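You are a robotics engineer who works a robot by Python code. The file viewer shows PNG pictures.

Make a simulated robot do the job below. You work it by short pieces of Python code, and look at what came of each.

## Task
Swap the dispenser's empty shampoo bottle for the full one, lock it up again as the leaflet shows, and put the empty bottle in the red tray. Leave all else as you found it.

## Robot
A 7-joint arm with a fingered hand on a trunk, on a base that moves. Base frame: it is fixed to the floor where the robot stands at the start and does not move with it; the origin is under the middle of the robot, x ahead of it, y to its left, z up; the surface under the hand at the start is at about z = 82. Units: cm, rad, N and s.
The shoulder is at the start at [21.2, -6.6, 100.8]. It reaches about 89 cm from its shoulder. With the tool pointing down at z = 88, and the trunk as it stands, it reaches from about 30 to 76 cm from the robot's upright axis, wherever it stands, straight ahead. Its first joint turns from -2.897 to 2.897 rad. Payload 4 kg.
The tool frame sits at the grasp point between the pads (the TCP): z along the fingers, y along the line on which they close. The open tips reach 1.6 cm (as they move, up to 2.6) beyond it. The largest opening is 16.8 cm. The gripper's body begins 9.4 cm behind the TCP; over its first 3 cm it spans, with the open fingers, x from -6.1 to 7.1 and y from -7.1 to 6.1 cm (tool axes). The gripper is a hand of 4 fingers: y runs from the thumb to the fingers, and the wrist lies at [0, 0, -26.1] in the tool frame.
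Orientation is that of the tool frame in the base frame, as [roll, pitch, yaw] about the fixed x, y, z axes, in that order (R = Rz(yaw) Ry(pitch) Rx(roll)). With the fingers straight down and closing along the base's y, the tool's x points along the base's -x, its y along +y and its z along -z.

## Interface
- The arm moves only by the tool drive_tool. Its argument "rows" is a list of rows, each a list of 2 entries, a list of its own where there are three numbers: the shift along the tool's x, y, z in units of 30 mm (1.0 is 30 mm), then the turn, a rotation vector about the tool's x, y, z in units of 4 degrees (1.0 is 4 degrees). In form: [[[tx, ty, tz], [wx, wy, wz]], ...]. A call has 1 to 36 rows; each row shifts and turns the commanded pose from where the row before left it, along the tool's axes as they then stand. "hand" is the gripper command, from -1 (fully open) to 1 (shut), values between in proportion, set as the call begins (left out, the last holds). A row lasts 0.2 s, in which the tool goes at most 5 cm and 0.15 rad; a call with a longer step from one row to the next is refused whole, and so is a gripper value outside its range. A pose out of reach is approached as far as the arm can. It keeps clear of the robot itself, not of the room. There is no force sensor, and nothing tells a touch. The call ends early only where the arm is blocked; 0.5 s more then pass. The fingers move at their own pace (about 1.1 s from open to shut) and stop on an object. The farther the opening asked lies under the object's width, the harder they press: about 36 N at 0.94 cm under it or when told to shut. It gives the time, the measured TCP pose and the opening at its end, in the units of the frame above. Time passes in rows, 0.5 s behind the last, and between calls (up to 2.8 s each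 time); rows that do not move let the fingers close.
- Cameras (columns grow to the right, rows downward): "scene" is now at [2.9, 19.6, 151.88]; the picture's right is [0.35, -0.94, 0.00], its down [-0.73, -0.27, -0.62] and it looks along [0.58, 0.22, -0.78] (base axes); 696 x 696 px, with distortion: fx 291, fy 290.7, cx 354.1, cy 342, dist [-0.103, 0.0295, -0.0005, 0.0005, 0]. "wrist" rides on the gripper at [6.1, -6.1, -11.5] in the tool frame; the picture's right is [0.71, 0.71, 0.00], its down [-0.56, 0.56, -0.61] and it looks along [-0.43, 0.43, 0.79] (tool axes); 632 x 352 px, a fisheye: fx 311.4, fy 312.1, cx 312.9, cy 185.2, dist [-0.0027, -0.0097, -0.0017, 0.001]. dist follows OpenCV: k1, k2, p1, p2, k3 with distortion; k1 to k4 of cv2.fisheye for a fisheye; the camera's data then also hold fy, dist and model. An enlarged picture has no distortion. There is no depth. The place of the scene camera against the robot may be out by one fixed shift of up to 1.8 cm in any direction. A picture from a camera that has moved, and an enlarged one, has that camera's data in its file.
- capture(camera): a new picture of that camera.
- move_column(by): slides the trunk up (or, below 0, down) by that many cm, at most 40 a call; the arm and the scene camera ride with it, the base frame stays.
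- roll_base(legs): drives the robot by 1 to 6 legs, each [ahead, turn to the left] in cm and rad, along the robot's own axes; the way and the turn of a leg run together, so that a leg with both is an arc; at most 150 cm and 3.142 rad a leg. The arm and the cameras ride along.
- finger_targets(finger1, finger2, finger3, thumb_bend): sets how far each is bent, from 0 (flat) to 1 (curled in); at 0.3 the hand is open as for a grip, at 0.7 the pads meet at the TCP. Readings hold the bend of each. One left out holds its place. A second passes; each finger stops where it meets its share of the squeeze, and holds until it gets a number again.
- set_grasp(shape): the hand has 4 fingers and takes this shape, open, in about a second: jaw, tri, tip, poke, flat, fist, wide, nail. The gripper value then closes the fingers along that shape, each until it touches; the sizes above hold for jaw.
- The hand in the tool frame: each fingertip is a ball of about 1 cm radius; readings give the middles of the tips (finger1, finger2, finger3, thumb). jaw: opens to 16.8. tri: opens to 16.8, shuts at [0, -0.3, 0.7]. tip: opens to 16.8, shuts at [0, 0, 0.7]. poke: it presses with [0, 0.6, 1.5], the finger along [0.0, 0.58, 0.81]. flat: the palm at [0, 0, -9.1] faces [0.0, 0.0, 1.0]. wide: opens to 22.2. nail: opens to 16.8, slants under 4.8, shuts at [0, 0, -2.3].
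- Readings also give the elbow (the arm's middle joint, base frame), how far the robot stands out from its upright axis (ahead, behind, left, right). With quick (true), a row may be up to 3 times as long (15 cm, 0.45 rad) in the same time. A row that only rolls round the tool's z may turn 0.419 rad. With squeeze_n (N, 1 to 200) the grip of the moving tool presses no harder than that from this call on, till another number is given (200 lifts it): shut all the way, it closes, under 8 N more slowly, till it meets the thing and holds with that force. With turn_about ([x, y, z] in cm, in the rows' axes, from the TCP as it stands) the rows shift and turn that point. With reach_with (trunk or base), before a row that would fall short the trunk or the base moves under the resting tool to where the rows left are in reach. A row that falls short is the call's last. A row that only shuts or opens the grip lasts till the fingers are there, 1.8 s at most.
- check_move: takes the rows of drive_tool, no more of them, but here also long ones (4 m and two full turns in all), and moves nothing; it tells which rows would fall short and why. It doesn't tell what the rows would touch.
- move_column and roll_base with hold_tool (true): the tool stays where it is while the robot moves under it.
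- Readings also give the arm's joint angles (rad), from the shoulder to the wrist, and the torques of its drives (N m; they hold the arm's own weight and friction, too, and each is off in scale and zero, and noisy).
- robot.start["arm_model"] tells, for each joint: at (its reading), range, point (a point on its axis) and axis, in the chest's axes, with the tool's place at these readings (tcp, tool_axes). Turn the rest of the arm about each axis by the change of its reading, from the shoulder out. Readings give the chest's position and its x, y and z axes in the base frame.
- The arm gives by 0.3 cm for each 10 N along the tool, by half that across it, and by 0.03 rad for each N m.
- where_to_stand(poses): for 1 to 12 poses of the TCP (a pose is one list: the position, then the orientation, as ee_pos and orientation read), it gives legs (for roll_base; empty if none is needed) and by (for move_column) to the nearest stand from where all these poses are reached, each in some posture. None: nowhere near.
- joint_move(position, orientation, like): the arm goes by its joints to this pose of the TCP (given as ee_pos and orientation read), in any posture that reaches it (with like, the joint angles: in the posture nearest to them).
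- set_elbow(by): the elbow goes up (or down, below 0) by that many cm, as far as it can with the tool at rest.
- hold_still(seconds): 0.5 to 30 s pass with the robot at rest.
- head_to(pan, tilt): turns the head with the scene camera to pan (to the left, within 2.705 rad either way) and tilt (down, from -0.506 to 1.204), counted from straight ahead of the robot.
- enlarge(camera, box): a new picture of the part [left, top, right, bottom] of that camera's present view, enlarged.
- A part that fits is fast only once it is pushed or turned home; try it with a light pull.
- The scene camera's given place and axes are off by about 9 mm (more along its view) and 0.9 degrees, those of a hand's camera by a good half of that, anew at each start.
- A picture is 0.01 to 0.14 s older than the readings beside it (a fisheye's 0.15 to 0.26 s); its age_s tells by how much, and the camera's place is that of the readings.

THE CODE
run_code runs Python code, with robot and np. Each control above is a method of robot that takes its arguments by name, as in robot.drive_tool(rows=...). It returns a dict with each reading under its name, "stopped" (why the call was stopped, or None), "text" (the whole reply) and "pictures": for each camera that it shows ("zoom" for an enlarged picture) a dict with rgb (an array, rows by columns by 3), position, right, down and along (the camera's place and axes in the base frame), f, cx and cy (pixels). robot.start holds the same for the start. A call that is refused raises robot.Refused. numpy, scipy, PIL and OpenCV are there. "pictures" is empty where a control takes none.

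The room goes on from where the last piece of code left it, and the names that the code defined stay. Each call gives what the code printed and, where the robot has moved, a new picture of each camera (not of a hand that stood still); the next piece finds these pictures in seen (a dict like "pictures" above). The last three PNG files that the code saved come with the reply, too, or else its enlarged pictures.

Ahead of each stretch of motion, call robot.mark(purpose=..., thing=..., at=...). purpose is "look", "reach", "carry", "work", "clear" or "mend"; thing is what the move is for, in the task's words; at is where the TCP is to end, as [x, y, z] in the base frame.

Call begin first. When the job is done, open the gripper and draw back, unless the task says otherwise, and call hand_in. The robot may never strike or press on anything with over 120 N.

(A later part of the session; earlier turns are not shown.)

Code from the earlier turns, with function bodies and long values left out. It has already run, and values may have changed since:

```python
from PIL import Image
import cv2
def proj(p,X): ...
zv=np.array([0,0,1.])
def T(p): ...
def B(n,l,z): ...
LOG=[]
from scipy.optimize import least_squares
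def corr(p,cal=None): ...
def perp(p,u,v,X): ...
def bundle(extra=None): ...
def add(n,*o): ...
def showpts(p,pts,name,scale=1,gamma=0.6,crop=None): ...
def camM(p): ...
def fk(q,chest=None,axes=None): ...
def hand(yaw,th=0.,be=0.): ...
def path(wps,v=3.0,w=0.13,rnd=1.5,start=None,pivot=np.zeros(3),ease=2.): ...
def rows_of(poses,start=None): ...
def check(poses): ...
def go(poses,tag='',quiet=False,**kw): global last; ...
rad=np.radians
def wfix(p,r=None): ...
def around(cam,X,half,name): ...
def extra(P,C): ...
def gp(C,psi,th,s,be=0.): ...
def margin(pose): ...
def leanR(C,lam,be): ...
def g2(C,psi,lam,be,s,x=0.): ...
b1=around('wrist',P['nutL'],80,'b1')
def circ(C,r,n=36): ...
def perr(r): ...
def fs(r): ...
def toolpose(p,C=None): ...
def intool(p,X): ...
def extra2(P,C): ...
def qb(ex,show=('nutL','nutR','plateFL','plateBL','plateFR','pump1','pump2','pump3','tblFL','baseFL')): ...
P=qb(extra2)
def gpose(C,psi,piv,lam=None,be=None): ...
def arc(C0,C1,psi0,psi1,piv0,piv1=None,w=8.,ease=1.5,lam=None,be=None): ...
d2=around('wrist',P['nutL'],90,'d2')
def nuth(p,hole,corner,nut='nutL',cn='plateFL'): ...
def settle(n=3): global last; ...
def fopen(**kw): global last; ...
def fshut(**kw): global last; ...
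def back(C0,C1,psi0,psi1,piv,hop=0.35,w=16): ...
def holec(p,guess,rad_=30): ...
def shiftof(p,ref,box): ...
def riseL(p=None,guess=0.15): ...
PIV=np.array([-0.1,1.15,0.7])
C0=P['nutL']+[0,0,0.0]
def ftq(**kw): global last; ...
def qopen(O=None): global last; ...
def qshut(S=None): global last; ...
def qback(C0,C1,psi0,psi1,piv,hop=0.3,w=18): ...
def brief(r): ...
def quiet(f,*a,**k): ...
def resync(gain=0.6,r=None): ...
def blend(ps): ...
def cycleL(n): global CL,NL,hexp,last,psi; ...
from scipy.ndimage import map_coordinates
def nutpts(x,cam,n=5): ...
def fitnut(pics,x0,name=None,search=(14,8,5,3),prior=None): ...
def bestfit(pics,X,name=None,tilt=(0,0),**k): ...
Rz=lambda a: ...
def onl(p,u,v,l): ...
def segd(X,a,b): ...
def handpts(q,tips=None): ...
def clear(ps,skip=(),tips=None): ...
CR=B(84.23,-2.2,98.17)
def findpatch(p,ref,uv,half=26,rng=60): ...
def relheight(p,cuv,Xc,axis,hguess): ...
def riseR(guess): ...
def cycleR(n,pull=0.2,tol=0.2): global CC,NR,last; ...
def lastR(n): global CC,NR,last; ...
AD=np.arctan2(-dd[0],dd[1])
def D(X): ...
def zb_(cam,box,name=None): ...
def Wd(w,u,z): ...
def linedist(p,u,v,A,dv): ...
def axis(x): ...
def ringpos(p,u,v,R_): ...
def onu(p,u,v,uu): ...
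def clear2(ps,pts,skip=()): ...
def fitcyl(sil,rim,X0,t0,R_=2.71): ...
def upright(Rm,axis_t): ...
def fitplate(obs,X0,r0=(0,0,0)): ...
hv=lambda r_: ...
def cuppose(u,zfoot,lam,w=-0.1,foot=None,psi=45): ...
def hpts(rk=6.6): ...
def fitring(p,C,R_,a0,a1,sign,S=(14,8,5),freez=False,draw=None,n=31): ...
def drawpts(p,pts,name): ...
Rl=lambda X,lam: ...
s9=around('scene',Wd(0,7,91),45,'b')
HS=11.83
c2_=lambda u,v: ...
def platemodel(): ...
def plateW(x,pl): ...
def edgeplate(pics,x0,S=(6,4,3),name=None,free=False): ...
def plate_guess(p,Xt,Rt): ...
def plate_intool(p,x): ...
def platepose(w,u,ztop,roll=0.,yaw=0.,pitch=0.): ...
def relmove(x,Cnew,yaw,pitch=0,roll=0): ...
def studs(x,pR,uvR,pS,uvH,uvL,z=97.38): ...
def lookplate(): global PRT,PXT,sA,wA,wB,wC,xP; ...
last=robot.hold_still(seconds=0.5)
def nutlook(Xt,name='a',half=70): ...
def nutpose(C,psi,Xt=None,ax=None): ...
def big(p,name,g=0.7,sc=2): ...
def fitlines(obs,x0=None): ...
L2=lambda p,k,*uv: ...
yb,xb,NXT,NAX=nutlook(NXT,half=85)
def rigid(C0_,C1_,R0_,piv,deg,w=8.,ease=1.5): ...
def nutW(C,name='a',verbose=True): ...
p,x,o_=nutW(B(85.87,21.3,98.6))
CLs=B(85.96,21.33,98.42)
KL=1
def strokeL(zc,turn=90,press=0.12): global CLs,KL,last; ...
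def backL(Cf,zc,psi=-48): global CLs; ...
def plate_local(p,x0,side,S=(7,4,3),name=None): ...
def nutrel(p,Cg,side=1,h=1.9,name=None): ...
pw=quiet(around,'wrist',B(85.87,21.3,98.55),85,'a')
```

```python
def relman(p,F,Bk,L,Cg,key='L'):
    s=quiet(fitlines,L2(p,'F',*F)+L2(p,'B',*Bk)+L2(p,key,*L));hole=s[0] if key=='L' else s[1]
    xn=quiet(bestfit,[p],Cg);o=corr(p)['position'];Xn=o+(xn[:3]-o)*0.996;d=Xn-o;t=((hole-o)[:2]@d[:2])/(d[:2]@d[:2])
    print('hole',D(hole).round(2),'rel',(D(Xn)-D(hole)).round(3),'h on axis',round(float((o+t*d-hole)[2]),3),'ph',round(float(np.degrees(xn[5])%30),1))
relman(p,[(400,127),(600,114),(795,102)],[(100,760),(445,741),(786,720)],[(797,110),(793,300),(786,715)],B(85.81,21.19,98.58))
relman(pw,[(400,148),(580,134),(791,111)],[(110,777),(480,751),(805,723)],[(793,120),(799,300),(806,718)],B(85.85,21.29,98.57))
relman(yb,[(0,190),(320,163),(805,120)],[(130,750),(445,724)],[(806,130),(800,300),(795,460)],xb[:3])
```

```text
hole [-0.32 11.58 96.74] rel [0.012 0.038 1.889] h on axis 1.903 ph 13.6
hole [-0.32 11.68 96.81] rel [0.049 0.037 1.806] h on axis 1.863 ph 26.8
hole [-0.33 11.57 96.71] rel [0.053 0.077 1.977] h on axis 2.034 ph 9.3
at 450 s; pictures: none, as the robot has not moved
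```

```python
for k in range(6):
    zc=98.39-0.012*k
    Cf,a=strokeL(zc,press=0.04);m,b=backL(Cf,zc-0.01)
    if np.abs(b['tilt']).max()>5: break
```

```text
4 t 453.6 err [-0.03 -0.05  0.  ] rot [-0.3 -0.1 -0.1] A [3.12 0.85] B [-0.79  0.52] tq [-0.61, -0.47, -12.88, -5.8, -0.11, -0.52, -0.02] q45 [0.347, -0.667] ch 110.43 None []
   held {'T': array([85.91, 21.24, 98.59]), 'tool': array([-0.06,  1.22,  0.52]), 'tilt': array([ 1.1, -2.7]), 'ph': 25.8}
   free {'T': array([85.79, 21.32, 98.43]), 'tool': array([-0.1 ,  1.1 ,  0.57]), 'tilt': array([0.1, 0.7]), 'ph': 26.2} RISE (np.float64(0.295), 0.0, 0.95) [-0.08  0.05 -0.02]
5 t 460.2 err [-0.    0.04  0.08] rot [ 0.   0.  -0.3] A [3.13 0.97] B [-0.8   0.63] tq [0.09, -0.03, -13.0, -6.35, 0.29, -0.85, -0.02] q45 [0.374, -0.691] ch 110.43 None []
   held {'T': array([86.02, 21.32, 98.48]), 'tool': array([-0.03,  1.23,  0.54]), 'tilt': array([ 1.4, -2.4]), 'ph': 27.8}
   free {'T': array([85.75, 21.34, 98.44]), 'tool': array([-0.04,  1.03,  0.59]), 'tilt': array([0. , 0.7]), 'ph': 27.6} RISE (np.float64(0.269), 0.0, 0.94) [ 0.04  0.03 -0.03]
6 t 466.7 err [-0.04 -0.07  0.16] rot [ 0. -0.  0.] A [2.96 0.97] B [-0.74  0.58] tq [0.45, 0.55, -12.39, -5.35, 0.37, -0.17, 0.03] q45 [0.365, -0.712] ch 110.43 None []
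   held {'T': array([85.97, 21.27, 98.5 ]), 'tool': array([-0.05,  1.21,  0.63]), 'tilt': array([ 1.4, -2.1]), 'ph': 28.6}
   free {'T': array([85.84, 21.26, 98.55]), 'tool': array([-0.1 ,  1.11,  0.67]), 'tilt': array([-0.2,  0.5]), 'ph': 28.7} RISE (np.float64(0.247), 0.01, 0.94) [-0.06  0.03  0.19]
7 t 473.3 err [ 0.11  0.02 -0.09] rot [-0.2 -0.3 -0.3] A [3.15 1.05] B [-0.78  0.53] tq [0.18, -0.52, -11.86, -4.8, 0.08, 0.0, 0.01] q45 [0.354, -0.728] ch 110.43 None []
   held {'T': array([86.01, 21.25, 98.35]), 'tool': array([-0.07,  1.22,  0.6 ]), 'tilt': array([ 0.8, -2.7]), 'ph': 29.4}
   free {'T': array([85.76, 21.16, 98.4 ]), 'tool': array([-0.  ,  1.02,  0.61]), 'tilt': array([-0.2,  0.6]), 'ph': 29.8} RISE (np.float64(0.227), -0.07, 0.96) [ 0.08 -0.13  0.01]
8 t 480.0 err [ 0.02 -0.03 -0.04] rot [-0.2  0.1 -0.3] A [3.11 0.93] B [-0.93  0.48] tq [0.12, -0.79, -13.51, -6.57, 0.16, -1.64, -0.06] q45 [0.363, -0.703] ch 110.43 None []
   held {'T': array([86.  , 21.29, 98.38]), 'tool': array([0.03, 1.19, 0.58]), 'tilt': array([ 0.9, -2.6]), 'ph': 0.2}
   free {'T': array([85.79, 21.32, 98.45]), 'tool': array([-0.03,  1.  ,  0.64]), 'tilt': array([-0.1,  1. ]), 'ph': 29.7} RISE (np.float64(0.199), 0.0, 0.94) [0.02 0.1  0.04]
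9 t 486.7 err [ 0.01 -0.05  0.02] rot [-0.  -0.3 -0.3] A [3.14 0.89] B [-0.84  0.55] tq [-0.11, -1.01, -13.41, -5.3, 0.15, -0.67, -0.02] q45 [0.358, -0.742] ch 110.43 None []
   held {'T': array([85.94, 21.29, 98.4 ]), 'tool': array([-0.03,  1.17,  0.64]), 'tilt': array([ 1.2, -2. ]), 'ph': 1.4}
   free {'T': array([85.78, 21.26, 98.41]), 'tool': array([-0.03,  1.14,  0.73]), 'tilt': array([-0.3,  0.6]), 'ph': 1.2} RISE (np.float64(0.166), 0.01, 0.95) [-0.07 -0.03  0.14]
at 490 s; pictures: scene, wrist, b.png, a.png, nut.png
```

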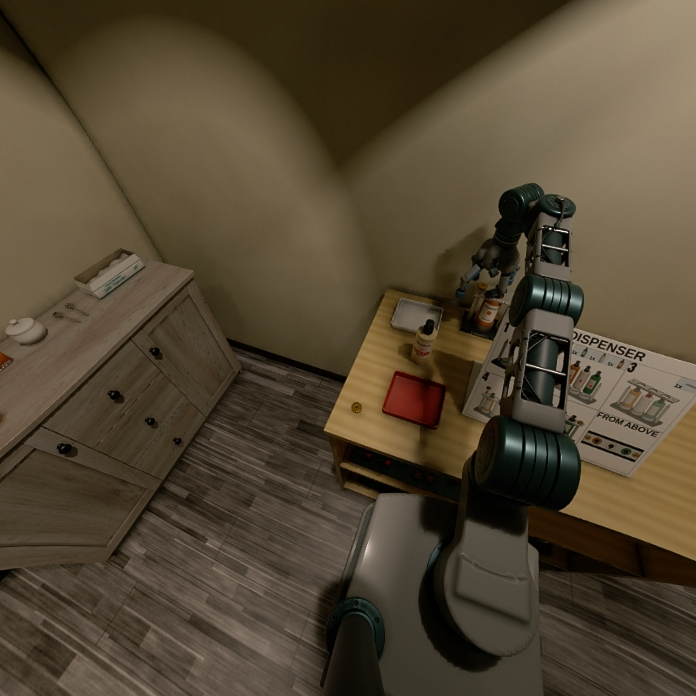

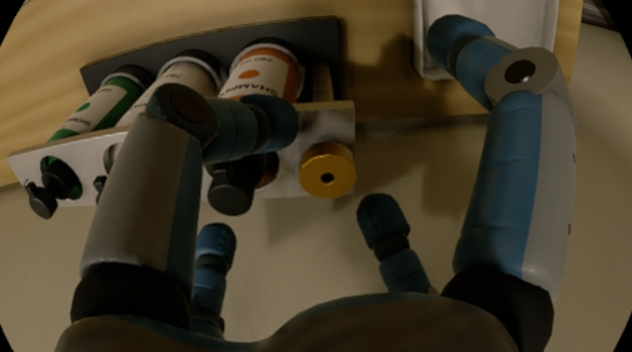

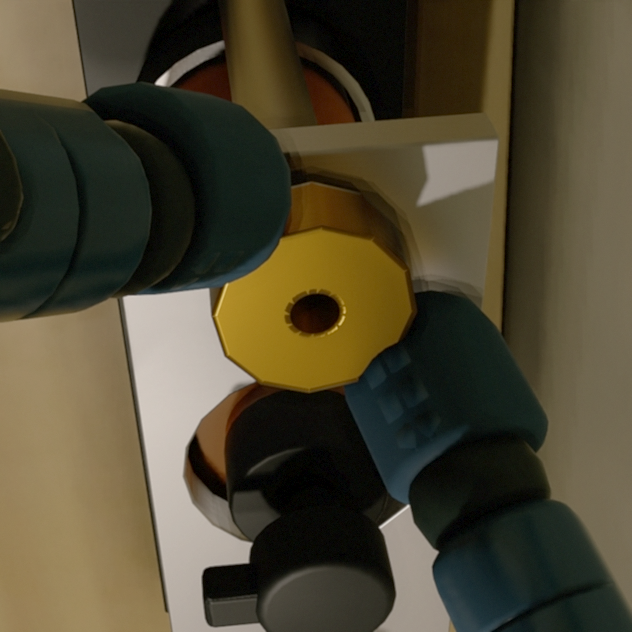

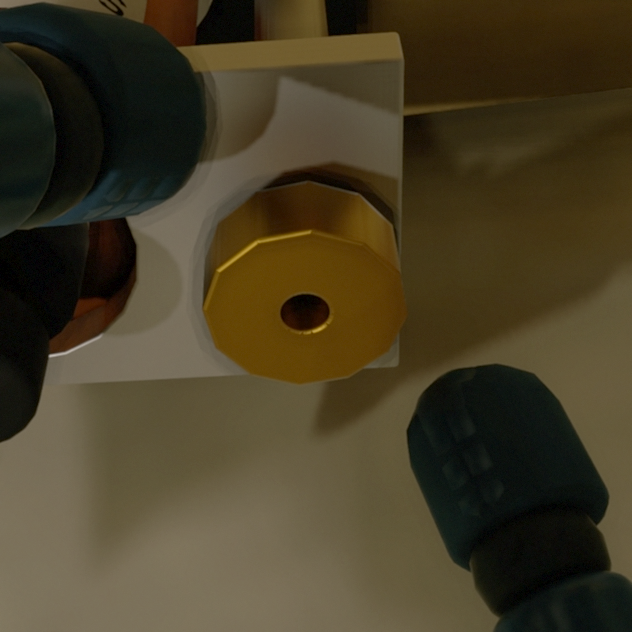

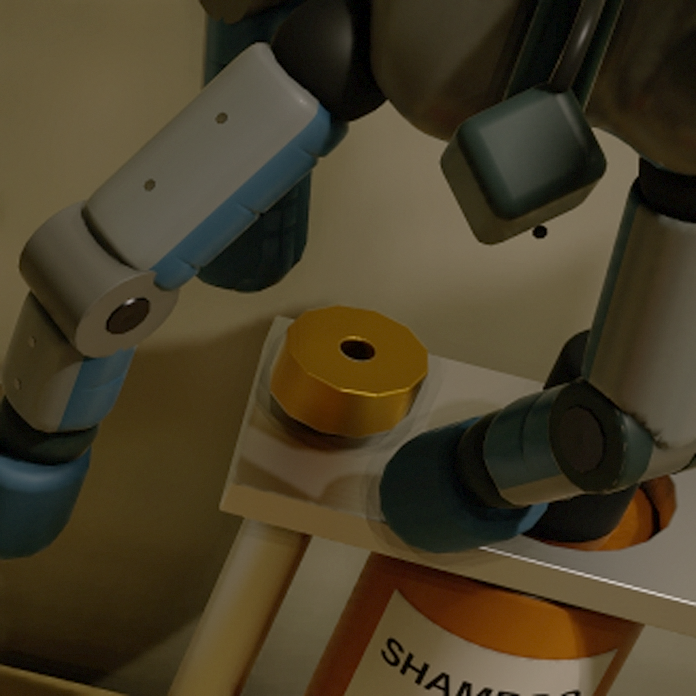

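```python
ph0=1.3
for k in range(7):
    zc=max(98.27,98.32-0.012*k)
    Cf,a=strokeL(zc,press=0.03);d=(a['ph']-ph0+15)%30-15;tq=last['joint torques'][6];ez=perr(last)[1][2]
    print('   dphase',round(d,1),'tq7',tq,'ez',ez)
    if abs(d-1)>3 or abs(tq)>0.2 or abs(ez)>0.9: break
    m,b=backL(Cf,zc-0.01);ph0=b['ph']
```

```text
10 t 493.1 err [ 0.06 -0.09  0.01] rot [-0.3  0.2  0. ] A [3.14 0.87] B [-0.89  0.45] tq [-0.46, 0.0, -12.83, -5.41, 0.09, -0.37, 0.1] q45 [0.358, -0.698] ch 110.43 None []
   held {'T': array([86.02, 21.26, 98.41]), 'tool': array([-0.03,  1.15,  0.63]), 'tilt': array([ 1.4, -2.5]), 'ph': 2.7}
   dphase 1.4 tq7 0.1 ez 0.0
   free {'T': array([85.79, 21.3 , 98.35]), 'tool': array([-0.09,  1.15,  0.61]), 'tilt': array([-0.5,  0.8]), 'ph': 2.0} RISE (np.float64(0.147), 0.01, 0.95) [-0.12 -0.05 -0.06]
11 t 499.8 err [-0.    0.08  0.05] rot [ 0.2 -0.1 -0.4] A [3.29 0.93] B [-0.77  0.82] tq [1.03, 1.0, -12.32, -5.53, 0.35, -0.48, -0.01] q45 [0.368, -0.702] ch 110.57 None []
   held {'T': array([85.99, 21.25, 98.32]), 'tool': array([-0.09,  1.3 ,  0.76]), 'tilt': array([ 1. , -2.4]), 'ph': 0.9}
   dphase -1.1 tq7 -0.01 ez -0.4
   free {'T': array([85.88, 21.18, 98.34]), 'tool': array([-0.18,  1.06,  0.62]), 'tilt': array([-0.1,  1.1]), 'ph': 29.8} RISE (np.float64(0.136), -0.07, 0.95) [-0.03  0.01 -0.01]
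12 t 507.1 err [-0.05 -0.01  0.07] rot [-0.2  0.  -0.2] A [3.12 0.86] B [-0.88  0.52] tq [-0.15, -0.9, -12.49, -5.01, -0.15, 0.67, 0.12] q45 [0.354, -0.716] ch 110.52 None []
   held {'T': array([85.95, 21.36, 98.32]), 'tool': array([-0.01,  1.08,  0.68]), 'tilt': array([ 1.4, -2.1]), 'ph': 1.2}
   dphase 1.4 tq7 0.12 ez -0.2
   free {'T': array([85.89, 21.37, 98.4 ]), 'tool': array([-0.05,  1.1 ,  0.65]), 'tilt': array([-0.3,  1. ]), 'ph': 2.2} RISE (np.float64(0.09), 0.01, 0.95) [0.1  0.04 0.06]
13 t 513.4 err [-0.04 -0.04  0.1 ] rot [ 0.  -0.2 -0.2] A [3.21 0.98] B [-0.87  0.32] tq [-0.52, 0.04, -13.41, -5.98, 0.11, -1.16, -0.01] q45 [0.351, -0.73] ch 110.53 None []
   held {'T': array([85.97, 21.27, 98.35]), 'tool': array([-0.05,  1.26,  0.67]), 'tilt': array([ 1.2, -3.1]), 'ph': 3.3}
   dphase 1.1 tq7 -0.01 ez -0.2
   free {'T': array([85.84, 21.27, 98.32]), 'tool': array([-0.03,  1.16,  0.58]), 'tilt': array([-0.4,  0.5]), 'ph': 2.0} RISE (np.float64(0.148), 0.01, 0.95) [-0.05 -0.12 -0.1 ]
14 t 519.8 err [ 0.11 -0.25  0.07] rot [-0.   0.1 -0.1] A [2.82 0.93] B [-1.23  0.89] tq [-1.37, -1.89, -11.69, -4.03, -0.17, 0.16, 0.13] q45 [0.36, -0.695] ch 110.61 None []
   held {'T': array([86.04, 21.34, 98.37]), 'tool': array([0.  , 0.91, 0.68]), 'tilt': array([ 2.1, -3.1]), 'ph': 2.2}
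   dphase 0.2 tq7 0.13 ez -0.1
   free {'T': array([85.89, 21.32, 98.25]), 'tool': array([-0.1 ,  1.09,  0.7 ]), 'tilt': array([-0.3,  1. ]), 'ph': 2.1} RISE (np.float64(0.034), -0.01, 0.93) [-0.06  0.08 -0.07]
15 t 526.2 err [ 0.02 -0.14 -0.03] rot [-0.2  0.2 -0.3] A [3.11 1.02] B [-0.85  0.51] tq [-0.58, -0.18, -14.14, -6.54, 0.08, -0.9, -0.06] q45 [0.358, -0.705] ch 110.65 None []
   held {'T': array([85.93, 21.2 , 98.15]), 'tool': array([-0.1 ,  1.17,  0.82]), 'tilt': array([ 0.8, -2.3]), 'ph': 4.1}
   dphase 2.0 tq7 -0.06 ez -0.3
   free {'T': array([85.73, 21.29, 98.32]), 'tool': array([-0.11,  1.12,  0.68]), 'tilt': array([-0.3,  0.9]), 'ph': 2.4} RISE (np.float64(0.031), -0.07, 0.92) [-0.16  0.05  0.07]
16 t 533.3 err [0.05 0.07 0.13] rot [-0.3 -0.2 -0.3] A [3.17 1.03] B [-0.91  0.77] tq [0.48, 0.88, -11.85, -4.84, 0.28, 0.09, 0.04] q45 [0.344, -0.721] ch 110.66 None []
   held {'T': array([85.96, 21.35, 98.3 ]), 'tool': array([-0.06,  1.17,  0.76]), 'tilt': array([ 1. , -3.6]), 'ph': 3.4}
   dphase 1.0 tq7 0.04 ez -0.3
   free {'T': array([85.85, 21.27, 98.15]), 'tool': array([-0.  ,  1.21,  0.9 ]), 'tilt': array([-0.4,  1. ]), 'ph': 2.4} RISE (np.float64(-0.037), -0.0, 0.93) [-0.09 -0.16  0.13]
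at 536 s; pictures: scene, wrist, b.png, a.png, nut.png
```

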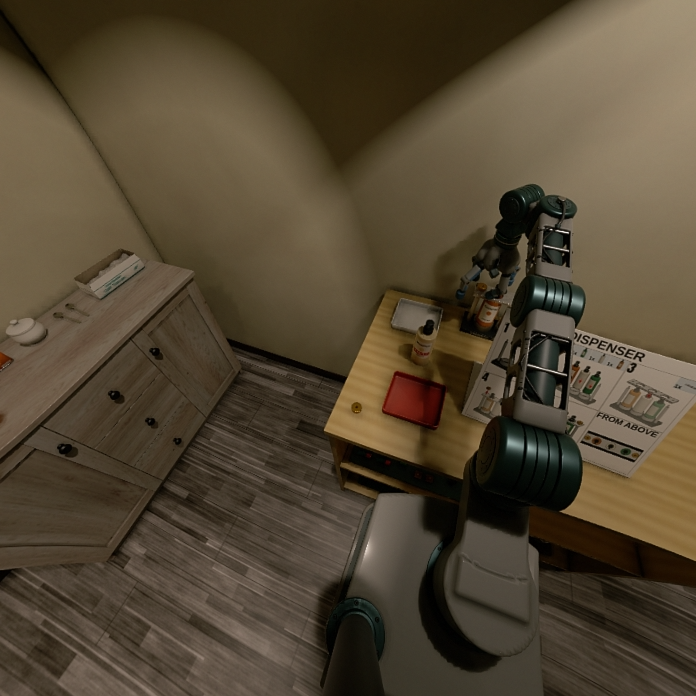

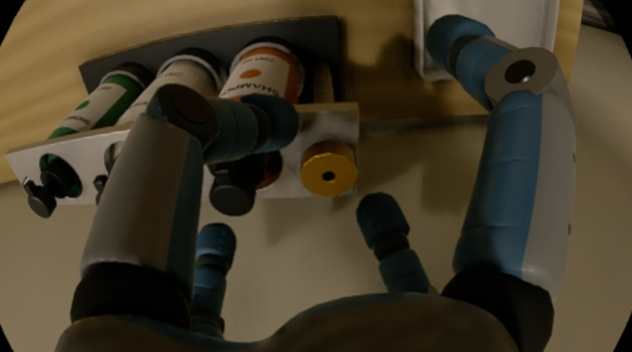

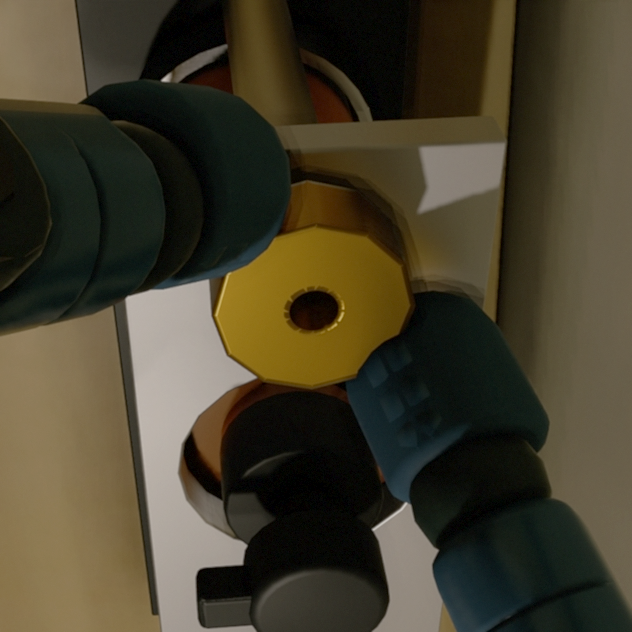

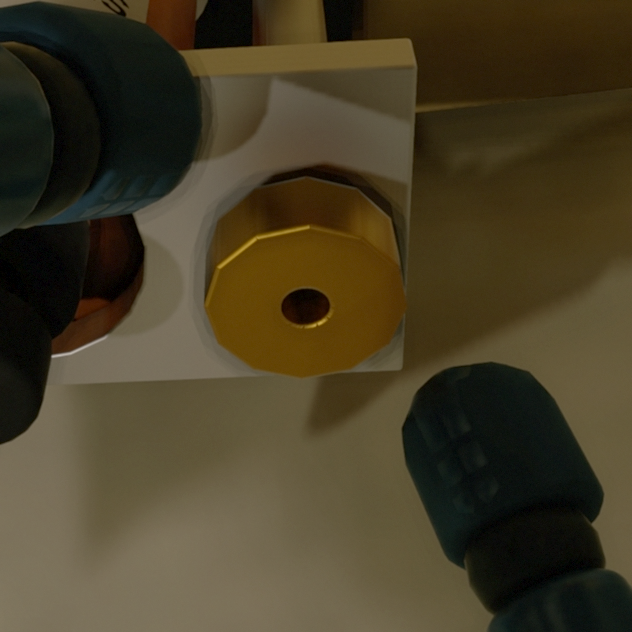

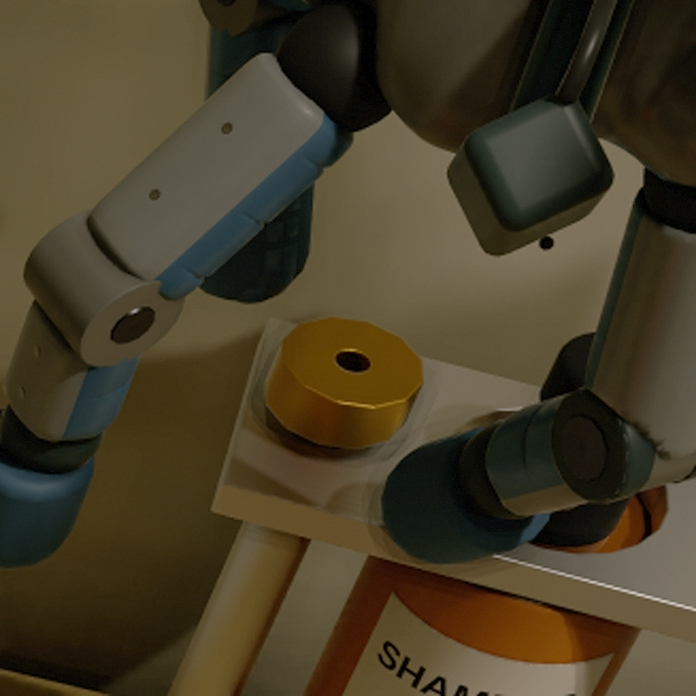

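```python
pw2=quiet(around,'wrist',B(85.85,21.29,98.2),85,'a');big(pw2,'a')
ps_=around('scene',P['nutL'],20,'b');big(ps_,'b')
print(T(ps_['position']))
```

```text
b [462, 265, 502, 305] predicted at [348.6 357.1] f 4126.3
[ 12.276  33.904 153.72 ]
at 536 s; pictures: a.png, b.png
```

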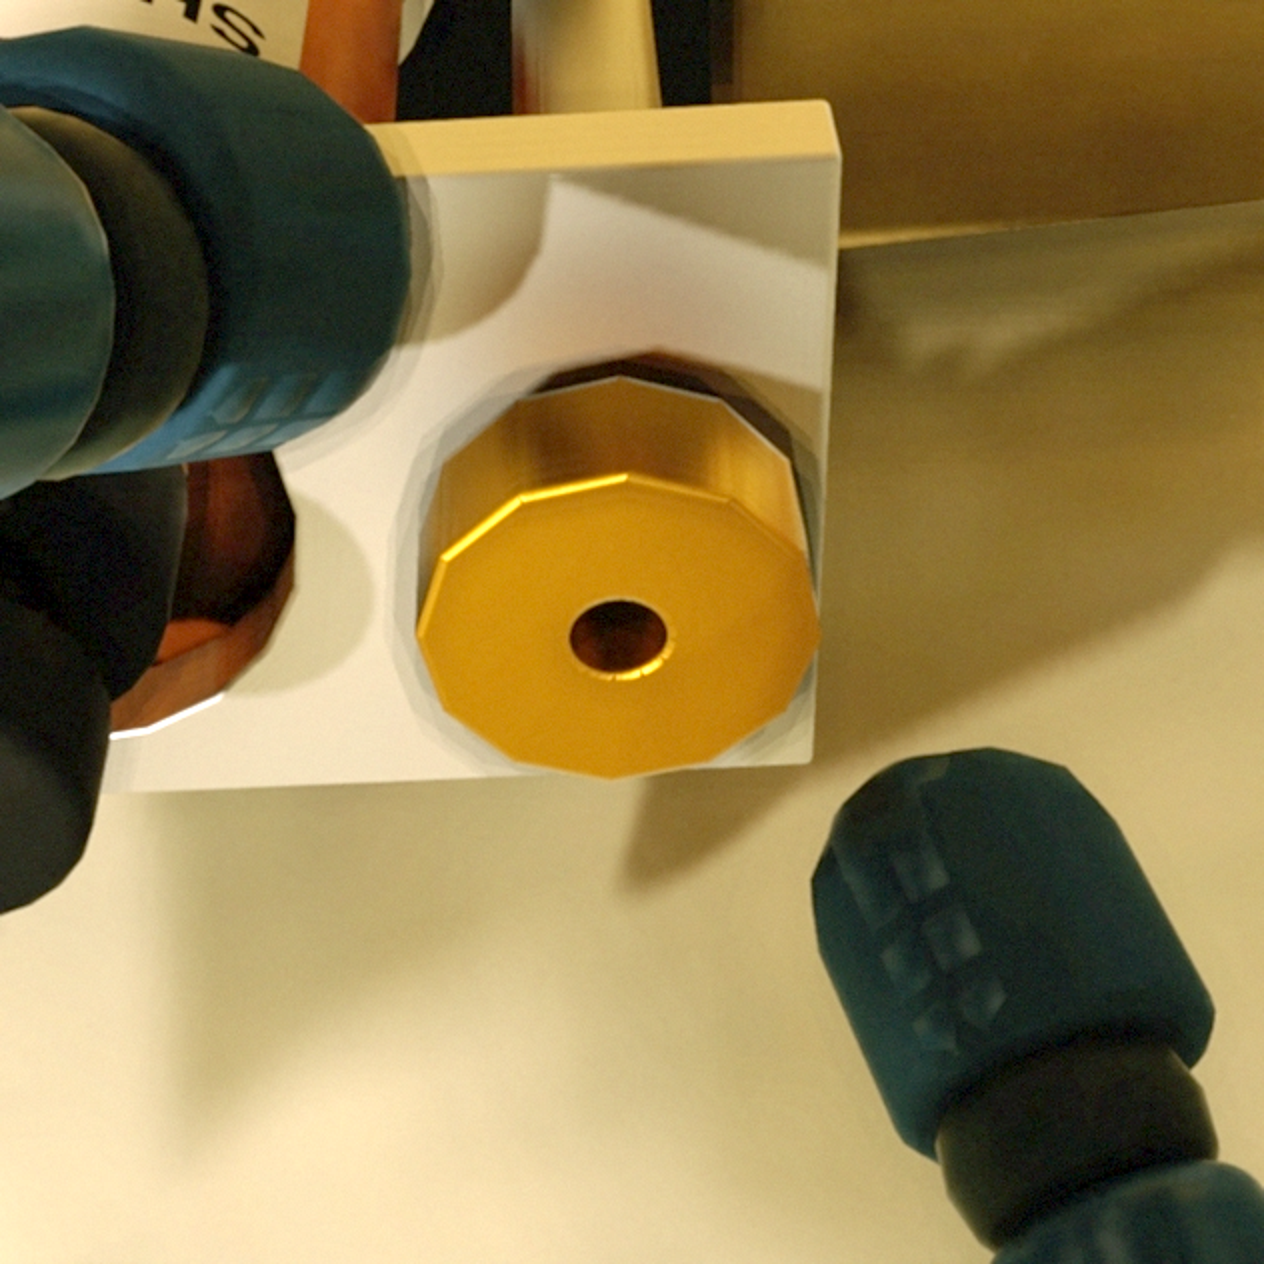

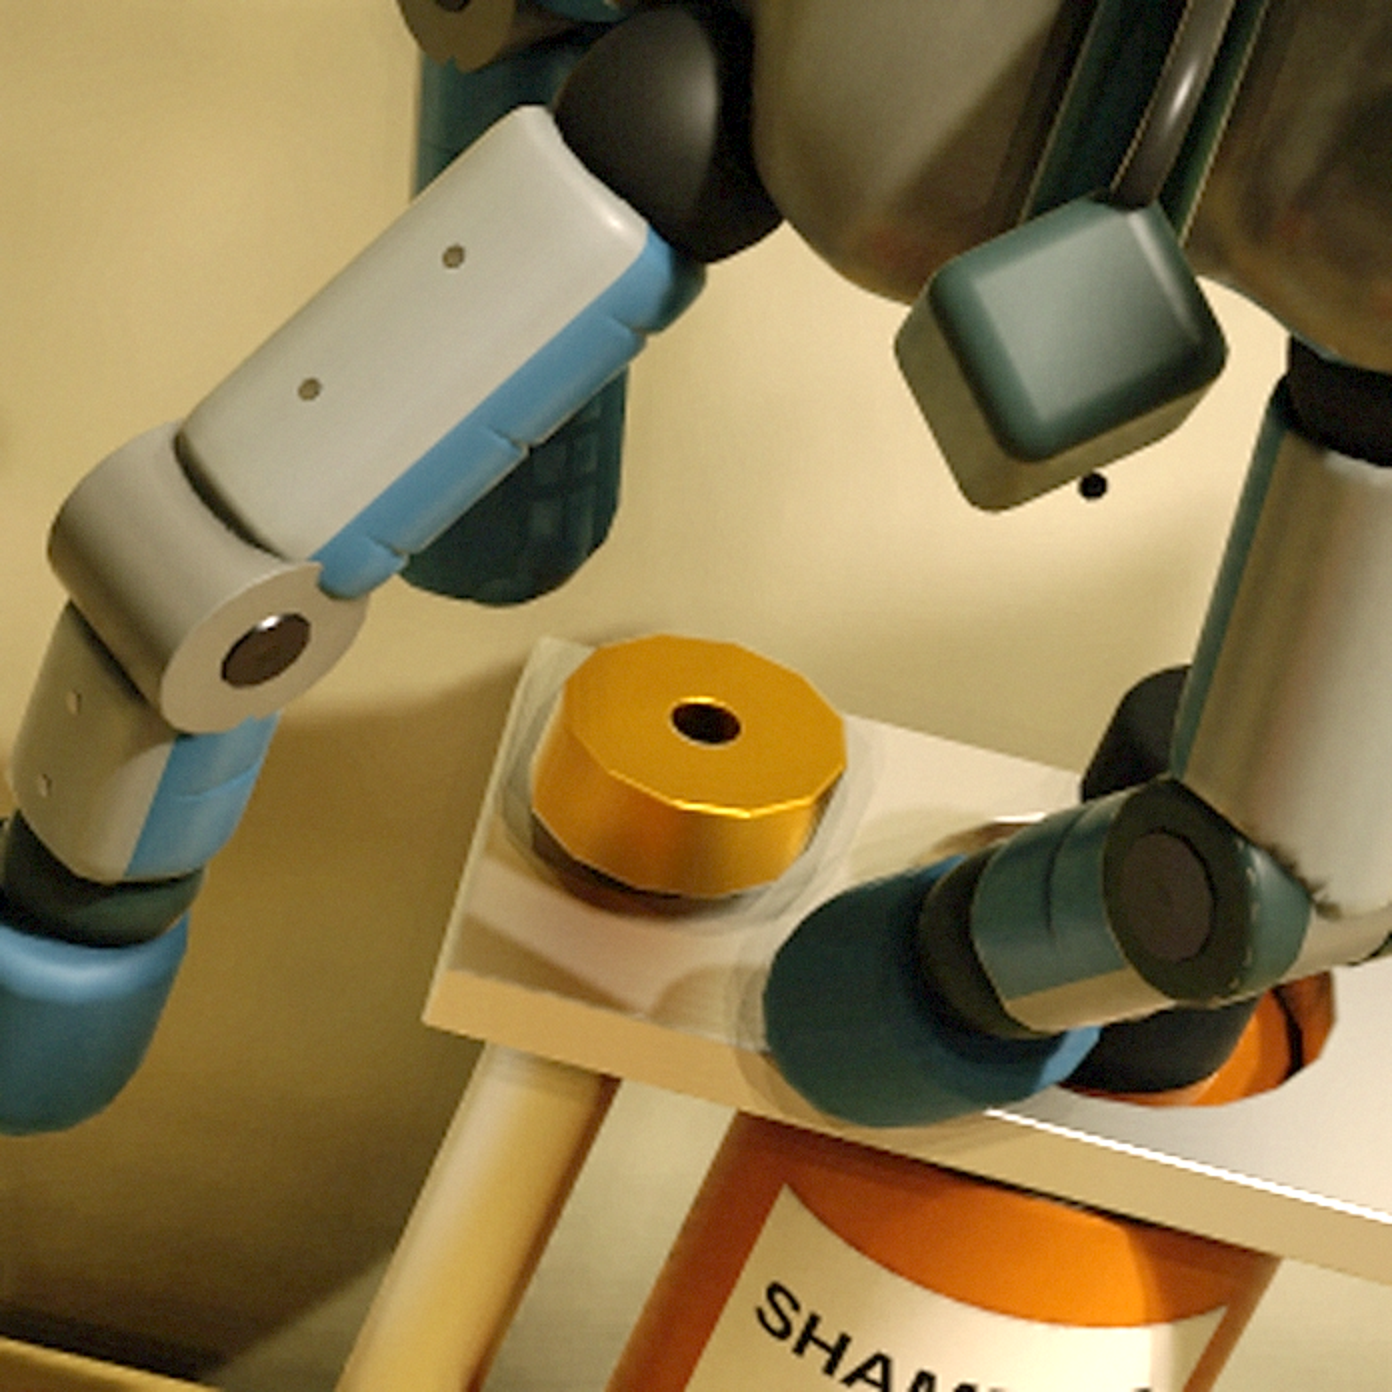

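```python
relman(pw2,[(400,176),(600,166),(839,155)],[(110,793),(520,774),(811,762)],[(841,165),(830,380),(811,755)],B(85.85,21.29,98.2))
big(b1,'a')
for t,l in LOG:
    if 20<l['time']<62: print(t,l['time'],l['joint torques'])
```

```text
hole [-0.29 11.76 96.7 ] rel [ 0.008 -0.074  1.503] h on axis 1.51 ph 2.5
elbow 20.4 [0.14, -0.1, -11.97, -4.31, 0.15, -0.17, -0.02]
turn 26.0 [1.86, 0.77, -10.8, -3.92, 0.52, -0.16, -0.12]
turn 28.3 [0.5, -0.53, -11.01, -4.23, 0.41, -1.21, 0.0]
back 32.5 [0.08, 0.79, -7.38, -0.39, 0.45, 3.69, 0.8]
shift 36.7 [-0.01, 0.04, -13.27, -5.43, -0.04, -0.29, -0.03]
up 40.2 [0.84, 0.75, -12.83, -5.2, 0.29, 0.22, 0.05]
turn 44.8 [0.35, -0.44, -13.51, -6.87, 0.27, -1.76, 0.05]
back 47.9 [0.06, 0.3, -13.02, -5.79, -0.05, -0.19, 0.06]
turn 53.0 [1.4, 0.71, -12.03, -4.4, 0.23, 0.71, 0.0]
back 56.5 [0.49, -0.1, -12.92, -5.85, -0.06, -0.07, -0.05]
turn 61.1 [1.09, 0.31, -13.86, -6.68, 0.59, -1.24, -0.03]
at 536 s; pictures: a.png
```

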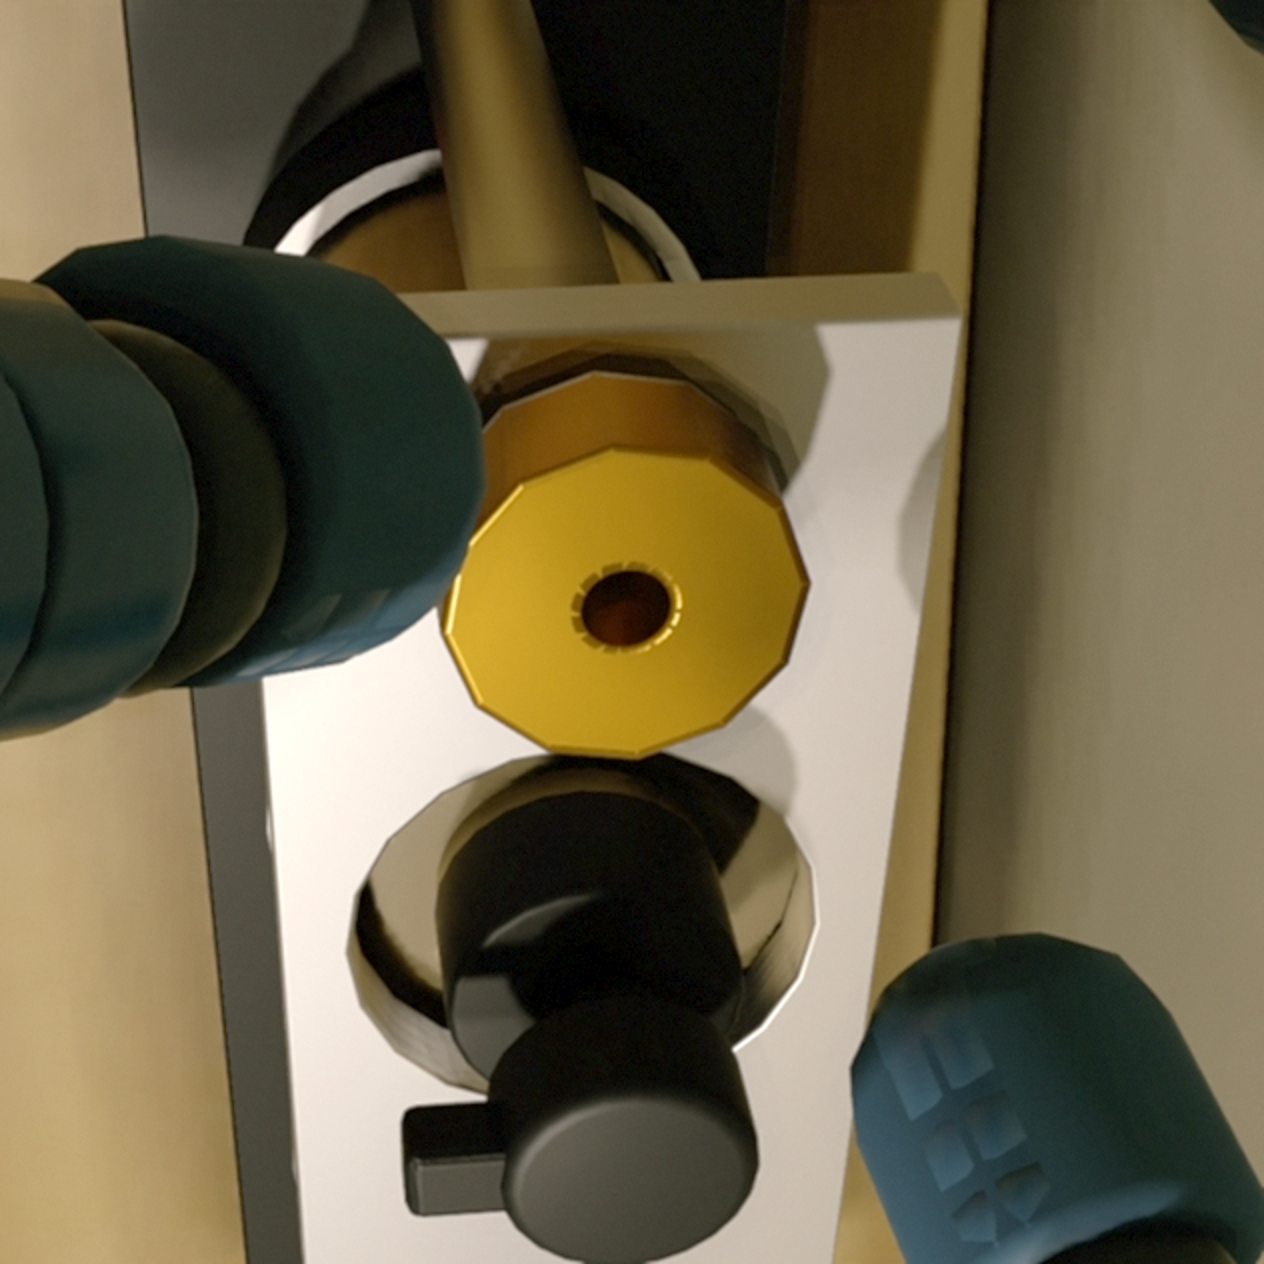

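```python
relman(b1,[(263,690),(282,960),(304,1260)],[(960,320),(893,800),(832,1260)],[(450,337),(700,328),(960,318)],B(86.0,21.35,98.3))
for nm in ('c3','e1','e3','f1','f3','i1','i3'):
    pp=globals()[nm];x=quiet(bestfit,[pp],(C0 if nm[0]!='i' else CR)+zv*0.1);print(nm,T(x[:3]).round(2),round(float(np.degrees(x[5])%30),1))
```

```text
hole [ 0.08 11.91 96.58] rel [-0.004  0.025  1.633] h on axis 1.595 ph 12.1
c3 [86.14 21.32 98.18] 9.3
e1 [86.33 21.16 98.32] 21.1
e3 [86.16 21.39 98.33] 20.8
f1 [85.82 21.22 98.1 ] 25.7
f3 [85.98 21.34 98.29] 21.3
i1 [84.3  -2.06 98.16] 10.4
i3 [84.16 -2.24 98.26] 10.4
at 536 s; pictures: none, as the robot has not moved
```

```python
Cf,a=strokeL(98.25,turn=80,press=0.0);print('phase before 2.5 (held view adds about 1), now',a['ph'],'-> turned',(2.5+1-a['ph'])%30,'mod 30 (20 if free)')
```

```text
17 t 539.6 err [ 0.08 -0.01 -0.06] rot [ 0.1  0.1 -0.2] A [3.17 0.9 ] B [-0.81  0.58] tq [0.62, -0.16, -12.59, -5.32, 0.21, -0.24, 0.14] q45 [0.365, -0.759] ch 110.59 None []
   held {'T': array([86.04, 21.35, 98.21]), 'tool': array([0.02, 1.16, 0.71]), 'tilt': array([ 2.1, -3.6]), 'ph': 14.2}
phase before 2.5 (held view adds about 1), now 14.2 -> turned 19.3 mod 30 (20 if free)
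at 540 s; pictures: scene, wrist, b.png
```

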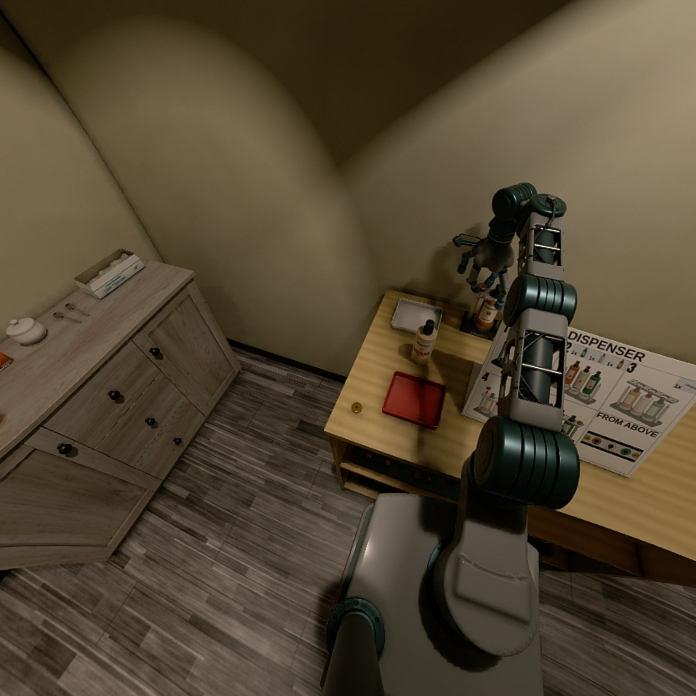

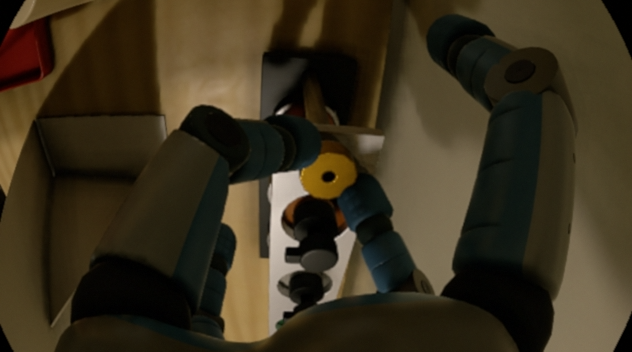

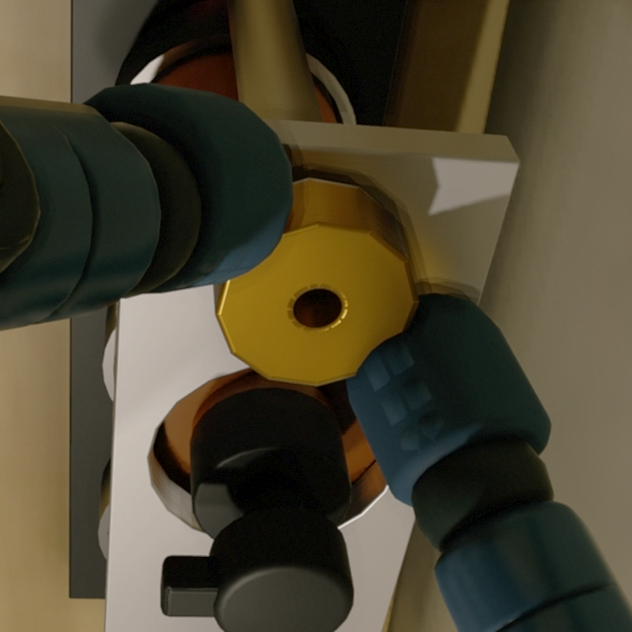

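```python
def tightenL(n,zc=98.25):
    global Cf,a,m,b
    for k in range(n):
        m,b=backL(Cf,zc,psi=-38)
        Cf,a=strokeL(zc,turn=80,press=0.0);d=(b['ph']+1-a['ph'])%30;tq=last['joint torques'][6];ez=perr(last)[1][2]
        print('   turned mod 30:',round(d,1),'tq7',tq,'ez',ez)
        if abs(d-19.5)>3.5 or abs(tq)>0.25 or abs(ez)>0.9: break
tightenL(2)
```

```text
free {'T': array([85.82, 21.33, 98.23]), 'tool': array([-0.08,  1.13,  0.8 ]), 'tilt': array([-0.5,  0.9]), 'ph': 14.1} RISE (np.float64(-0.042), -0.01, 0.92) [-0.08  0.01  0.08]
18 t 546.0 err [-0.19  0.05 -0.03] rot [-0.2 -0.  -0. ] A [3.31 0.99] B [-0.61  0.43] tq [1.38, 0.9, -13.18, -6.34, 0.66, -0.72, 0.19] q45 [0.347, -0.752] ch 110.59 None []
   held {'T': array([85.85, 21.42, 98.37]), 'tool': array([-0.01,  1.24,  0.53]), 'tilt': array([ 1.9, -5.2]), 'ph': 26.8}
   turned mod 30: 18.3 tq7 0.19 ez -0.0
   free {'T': array([85.77, 21.18, 98.18]), 'tool': array([-0.05,  0.97,  0.8 ]), 'tilt': array([-0.3,  0.8]), 'ph': 24.8} RISE (np.float64(-0.047), 0.0, 0.92) [ 0.07  0.05 -0.01]
19 t 552.5 err [0.18 0.44 0.06] rot [ 0.3 -0.2  0.4] A [2.38 0.83] B [-0.94  0.8 ] tq [2.77, 2.83, -12.06, -3.62, 0.21, 3.29, 0.26] q45 [0.356, -0.724] ch 110.57 None []
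   held {'T': array([85.15, 21.75, 98.92]), 'tool': array([-0.69,  0.52,  0.  ]), 'tilt': array([ 4.3, -2.1]), 'ph': 23.6}
   turned mod 30: 2.2 tq7 0.26 ez 0.4
at 552 s; pictures: scene, wrist, a.png, nut.png, b.png
```

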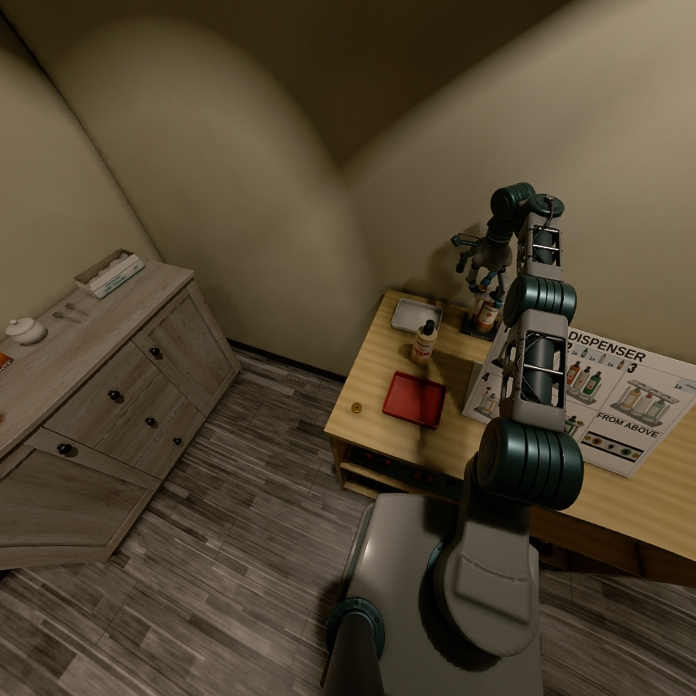

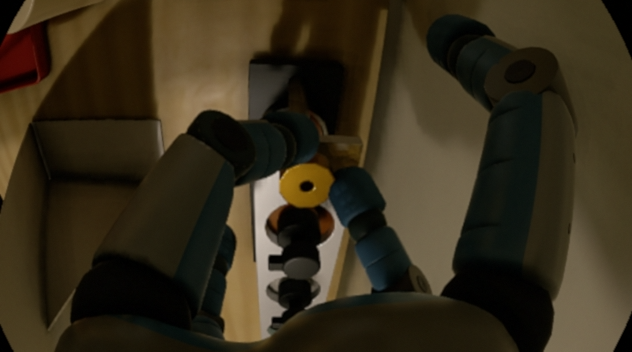

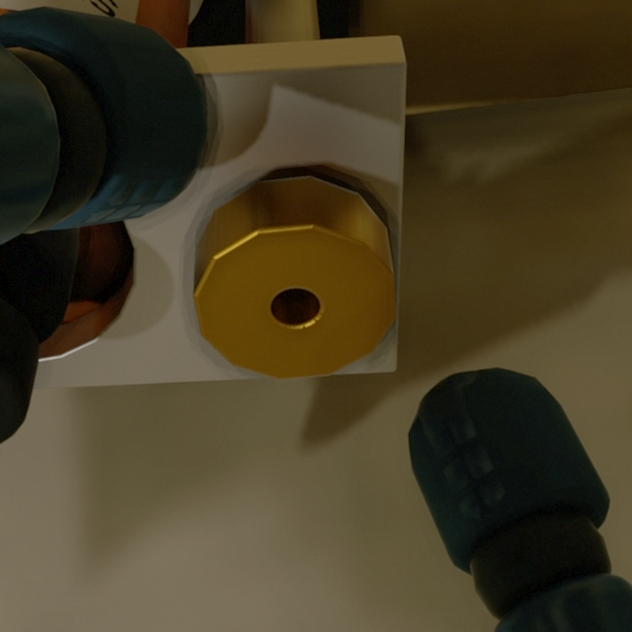

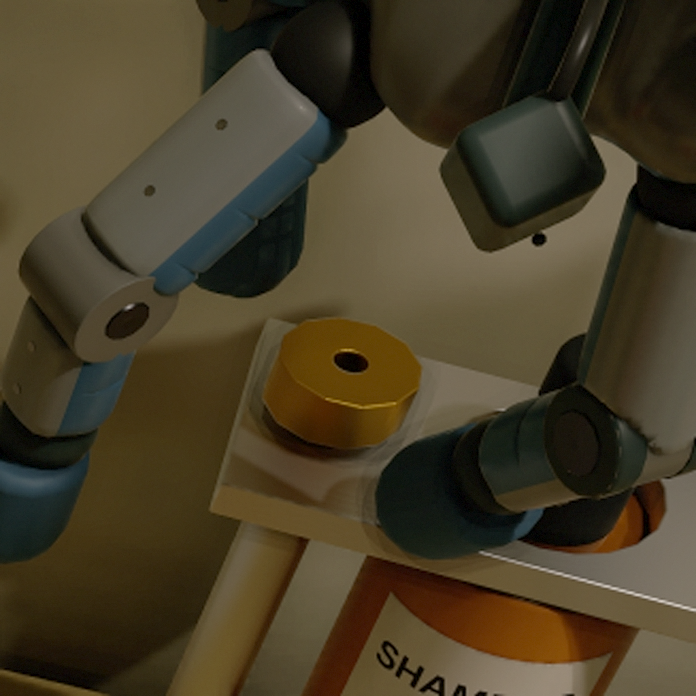

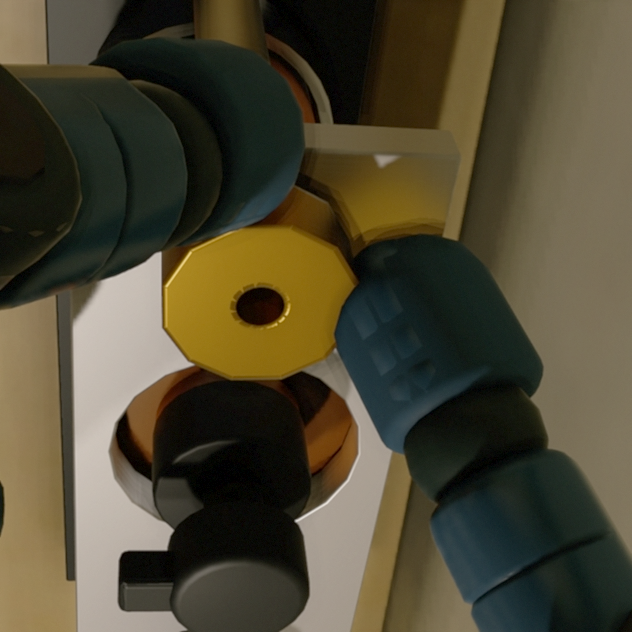

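```python
sc1=zb_('scene',[445,262,535,352],'a');w1_=zb_('wrist',[150,20,450,340],'b')
Image.fromarray((255*(s9['rgb']/255.)**0.7).astype(np.uint8)).save('c.png')
print(last['text'])
```

```text
time: 552.5
ee_pos: [79.99, 37.18, 98.94]
orientation: [3.077, -0.054, 1.013]
gripper_width: 6.5
shape: fingers
bend: [0.37, 0.63, 0.37, 0.7]
fingertips: [[8.02, -0.05, 0.64], [-0.01, 2.38, 0.83], [-7.87, -0.01, 0.66], [0.07, -0.94, 0.8]]
joint angles: [0.0, -0.065, 1.121, 0.356, -0.724, 1.585, 1.525]
joint torques: [2.77, 2.83, -12.06, -3.62, 0.21, 3.29, 0.26]
elbow: [53.44, 25.94, 118.85]
joints allow a turn about the tool's z of: [2.094, -4.538]
trunk travel left (down, up): [-59.0, 0.0]
robot x, y, heading: [6.96, 15.8, 0.174]
stands out: [82.8, 26.4, 26.7, 26.7]
chest position: [6.7, 15.84, 110.57]
chest axes: [[0.9844, 0.1761, -0.0007], [-0.1761, 0.9844, -0.0007], [0.0005, 0.0008, 1.0]]
head pan, tilt: [0.354, 0.897]
at 552 s; pictures: a.png, b.png, c.png
```

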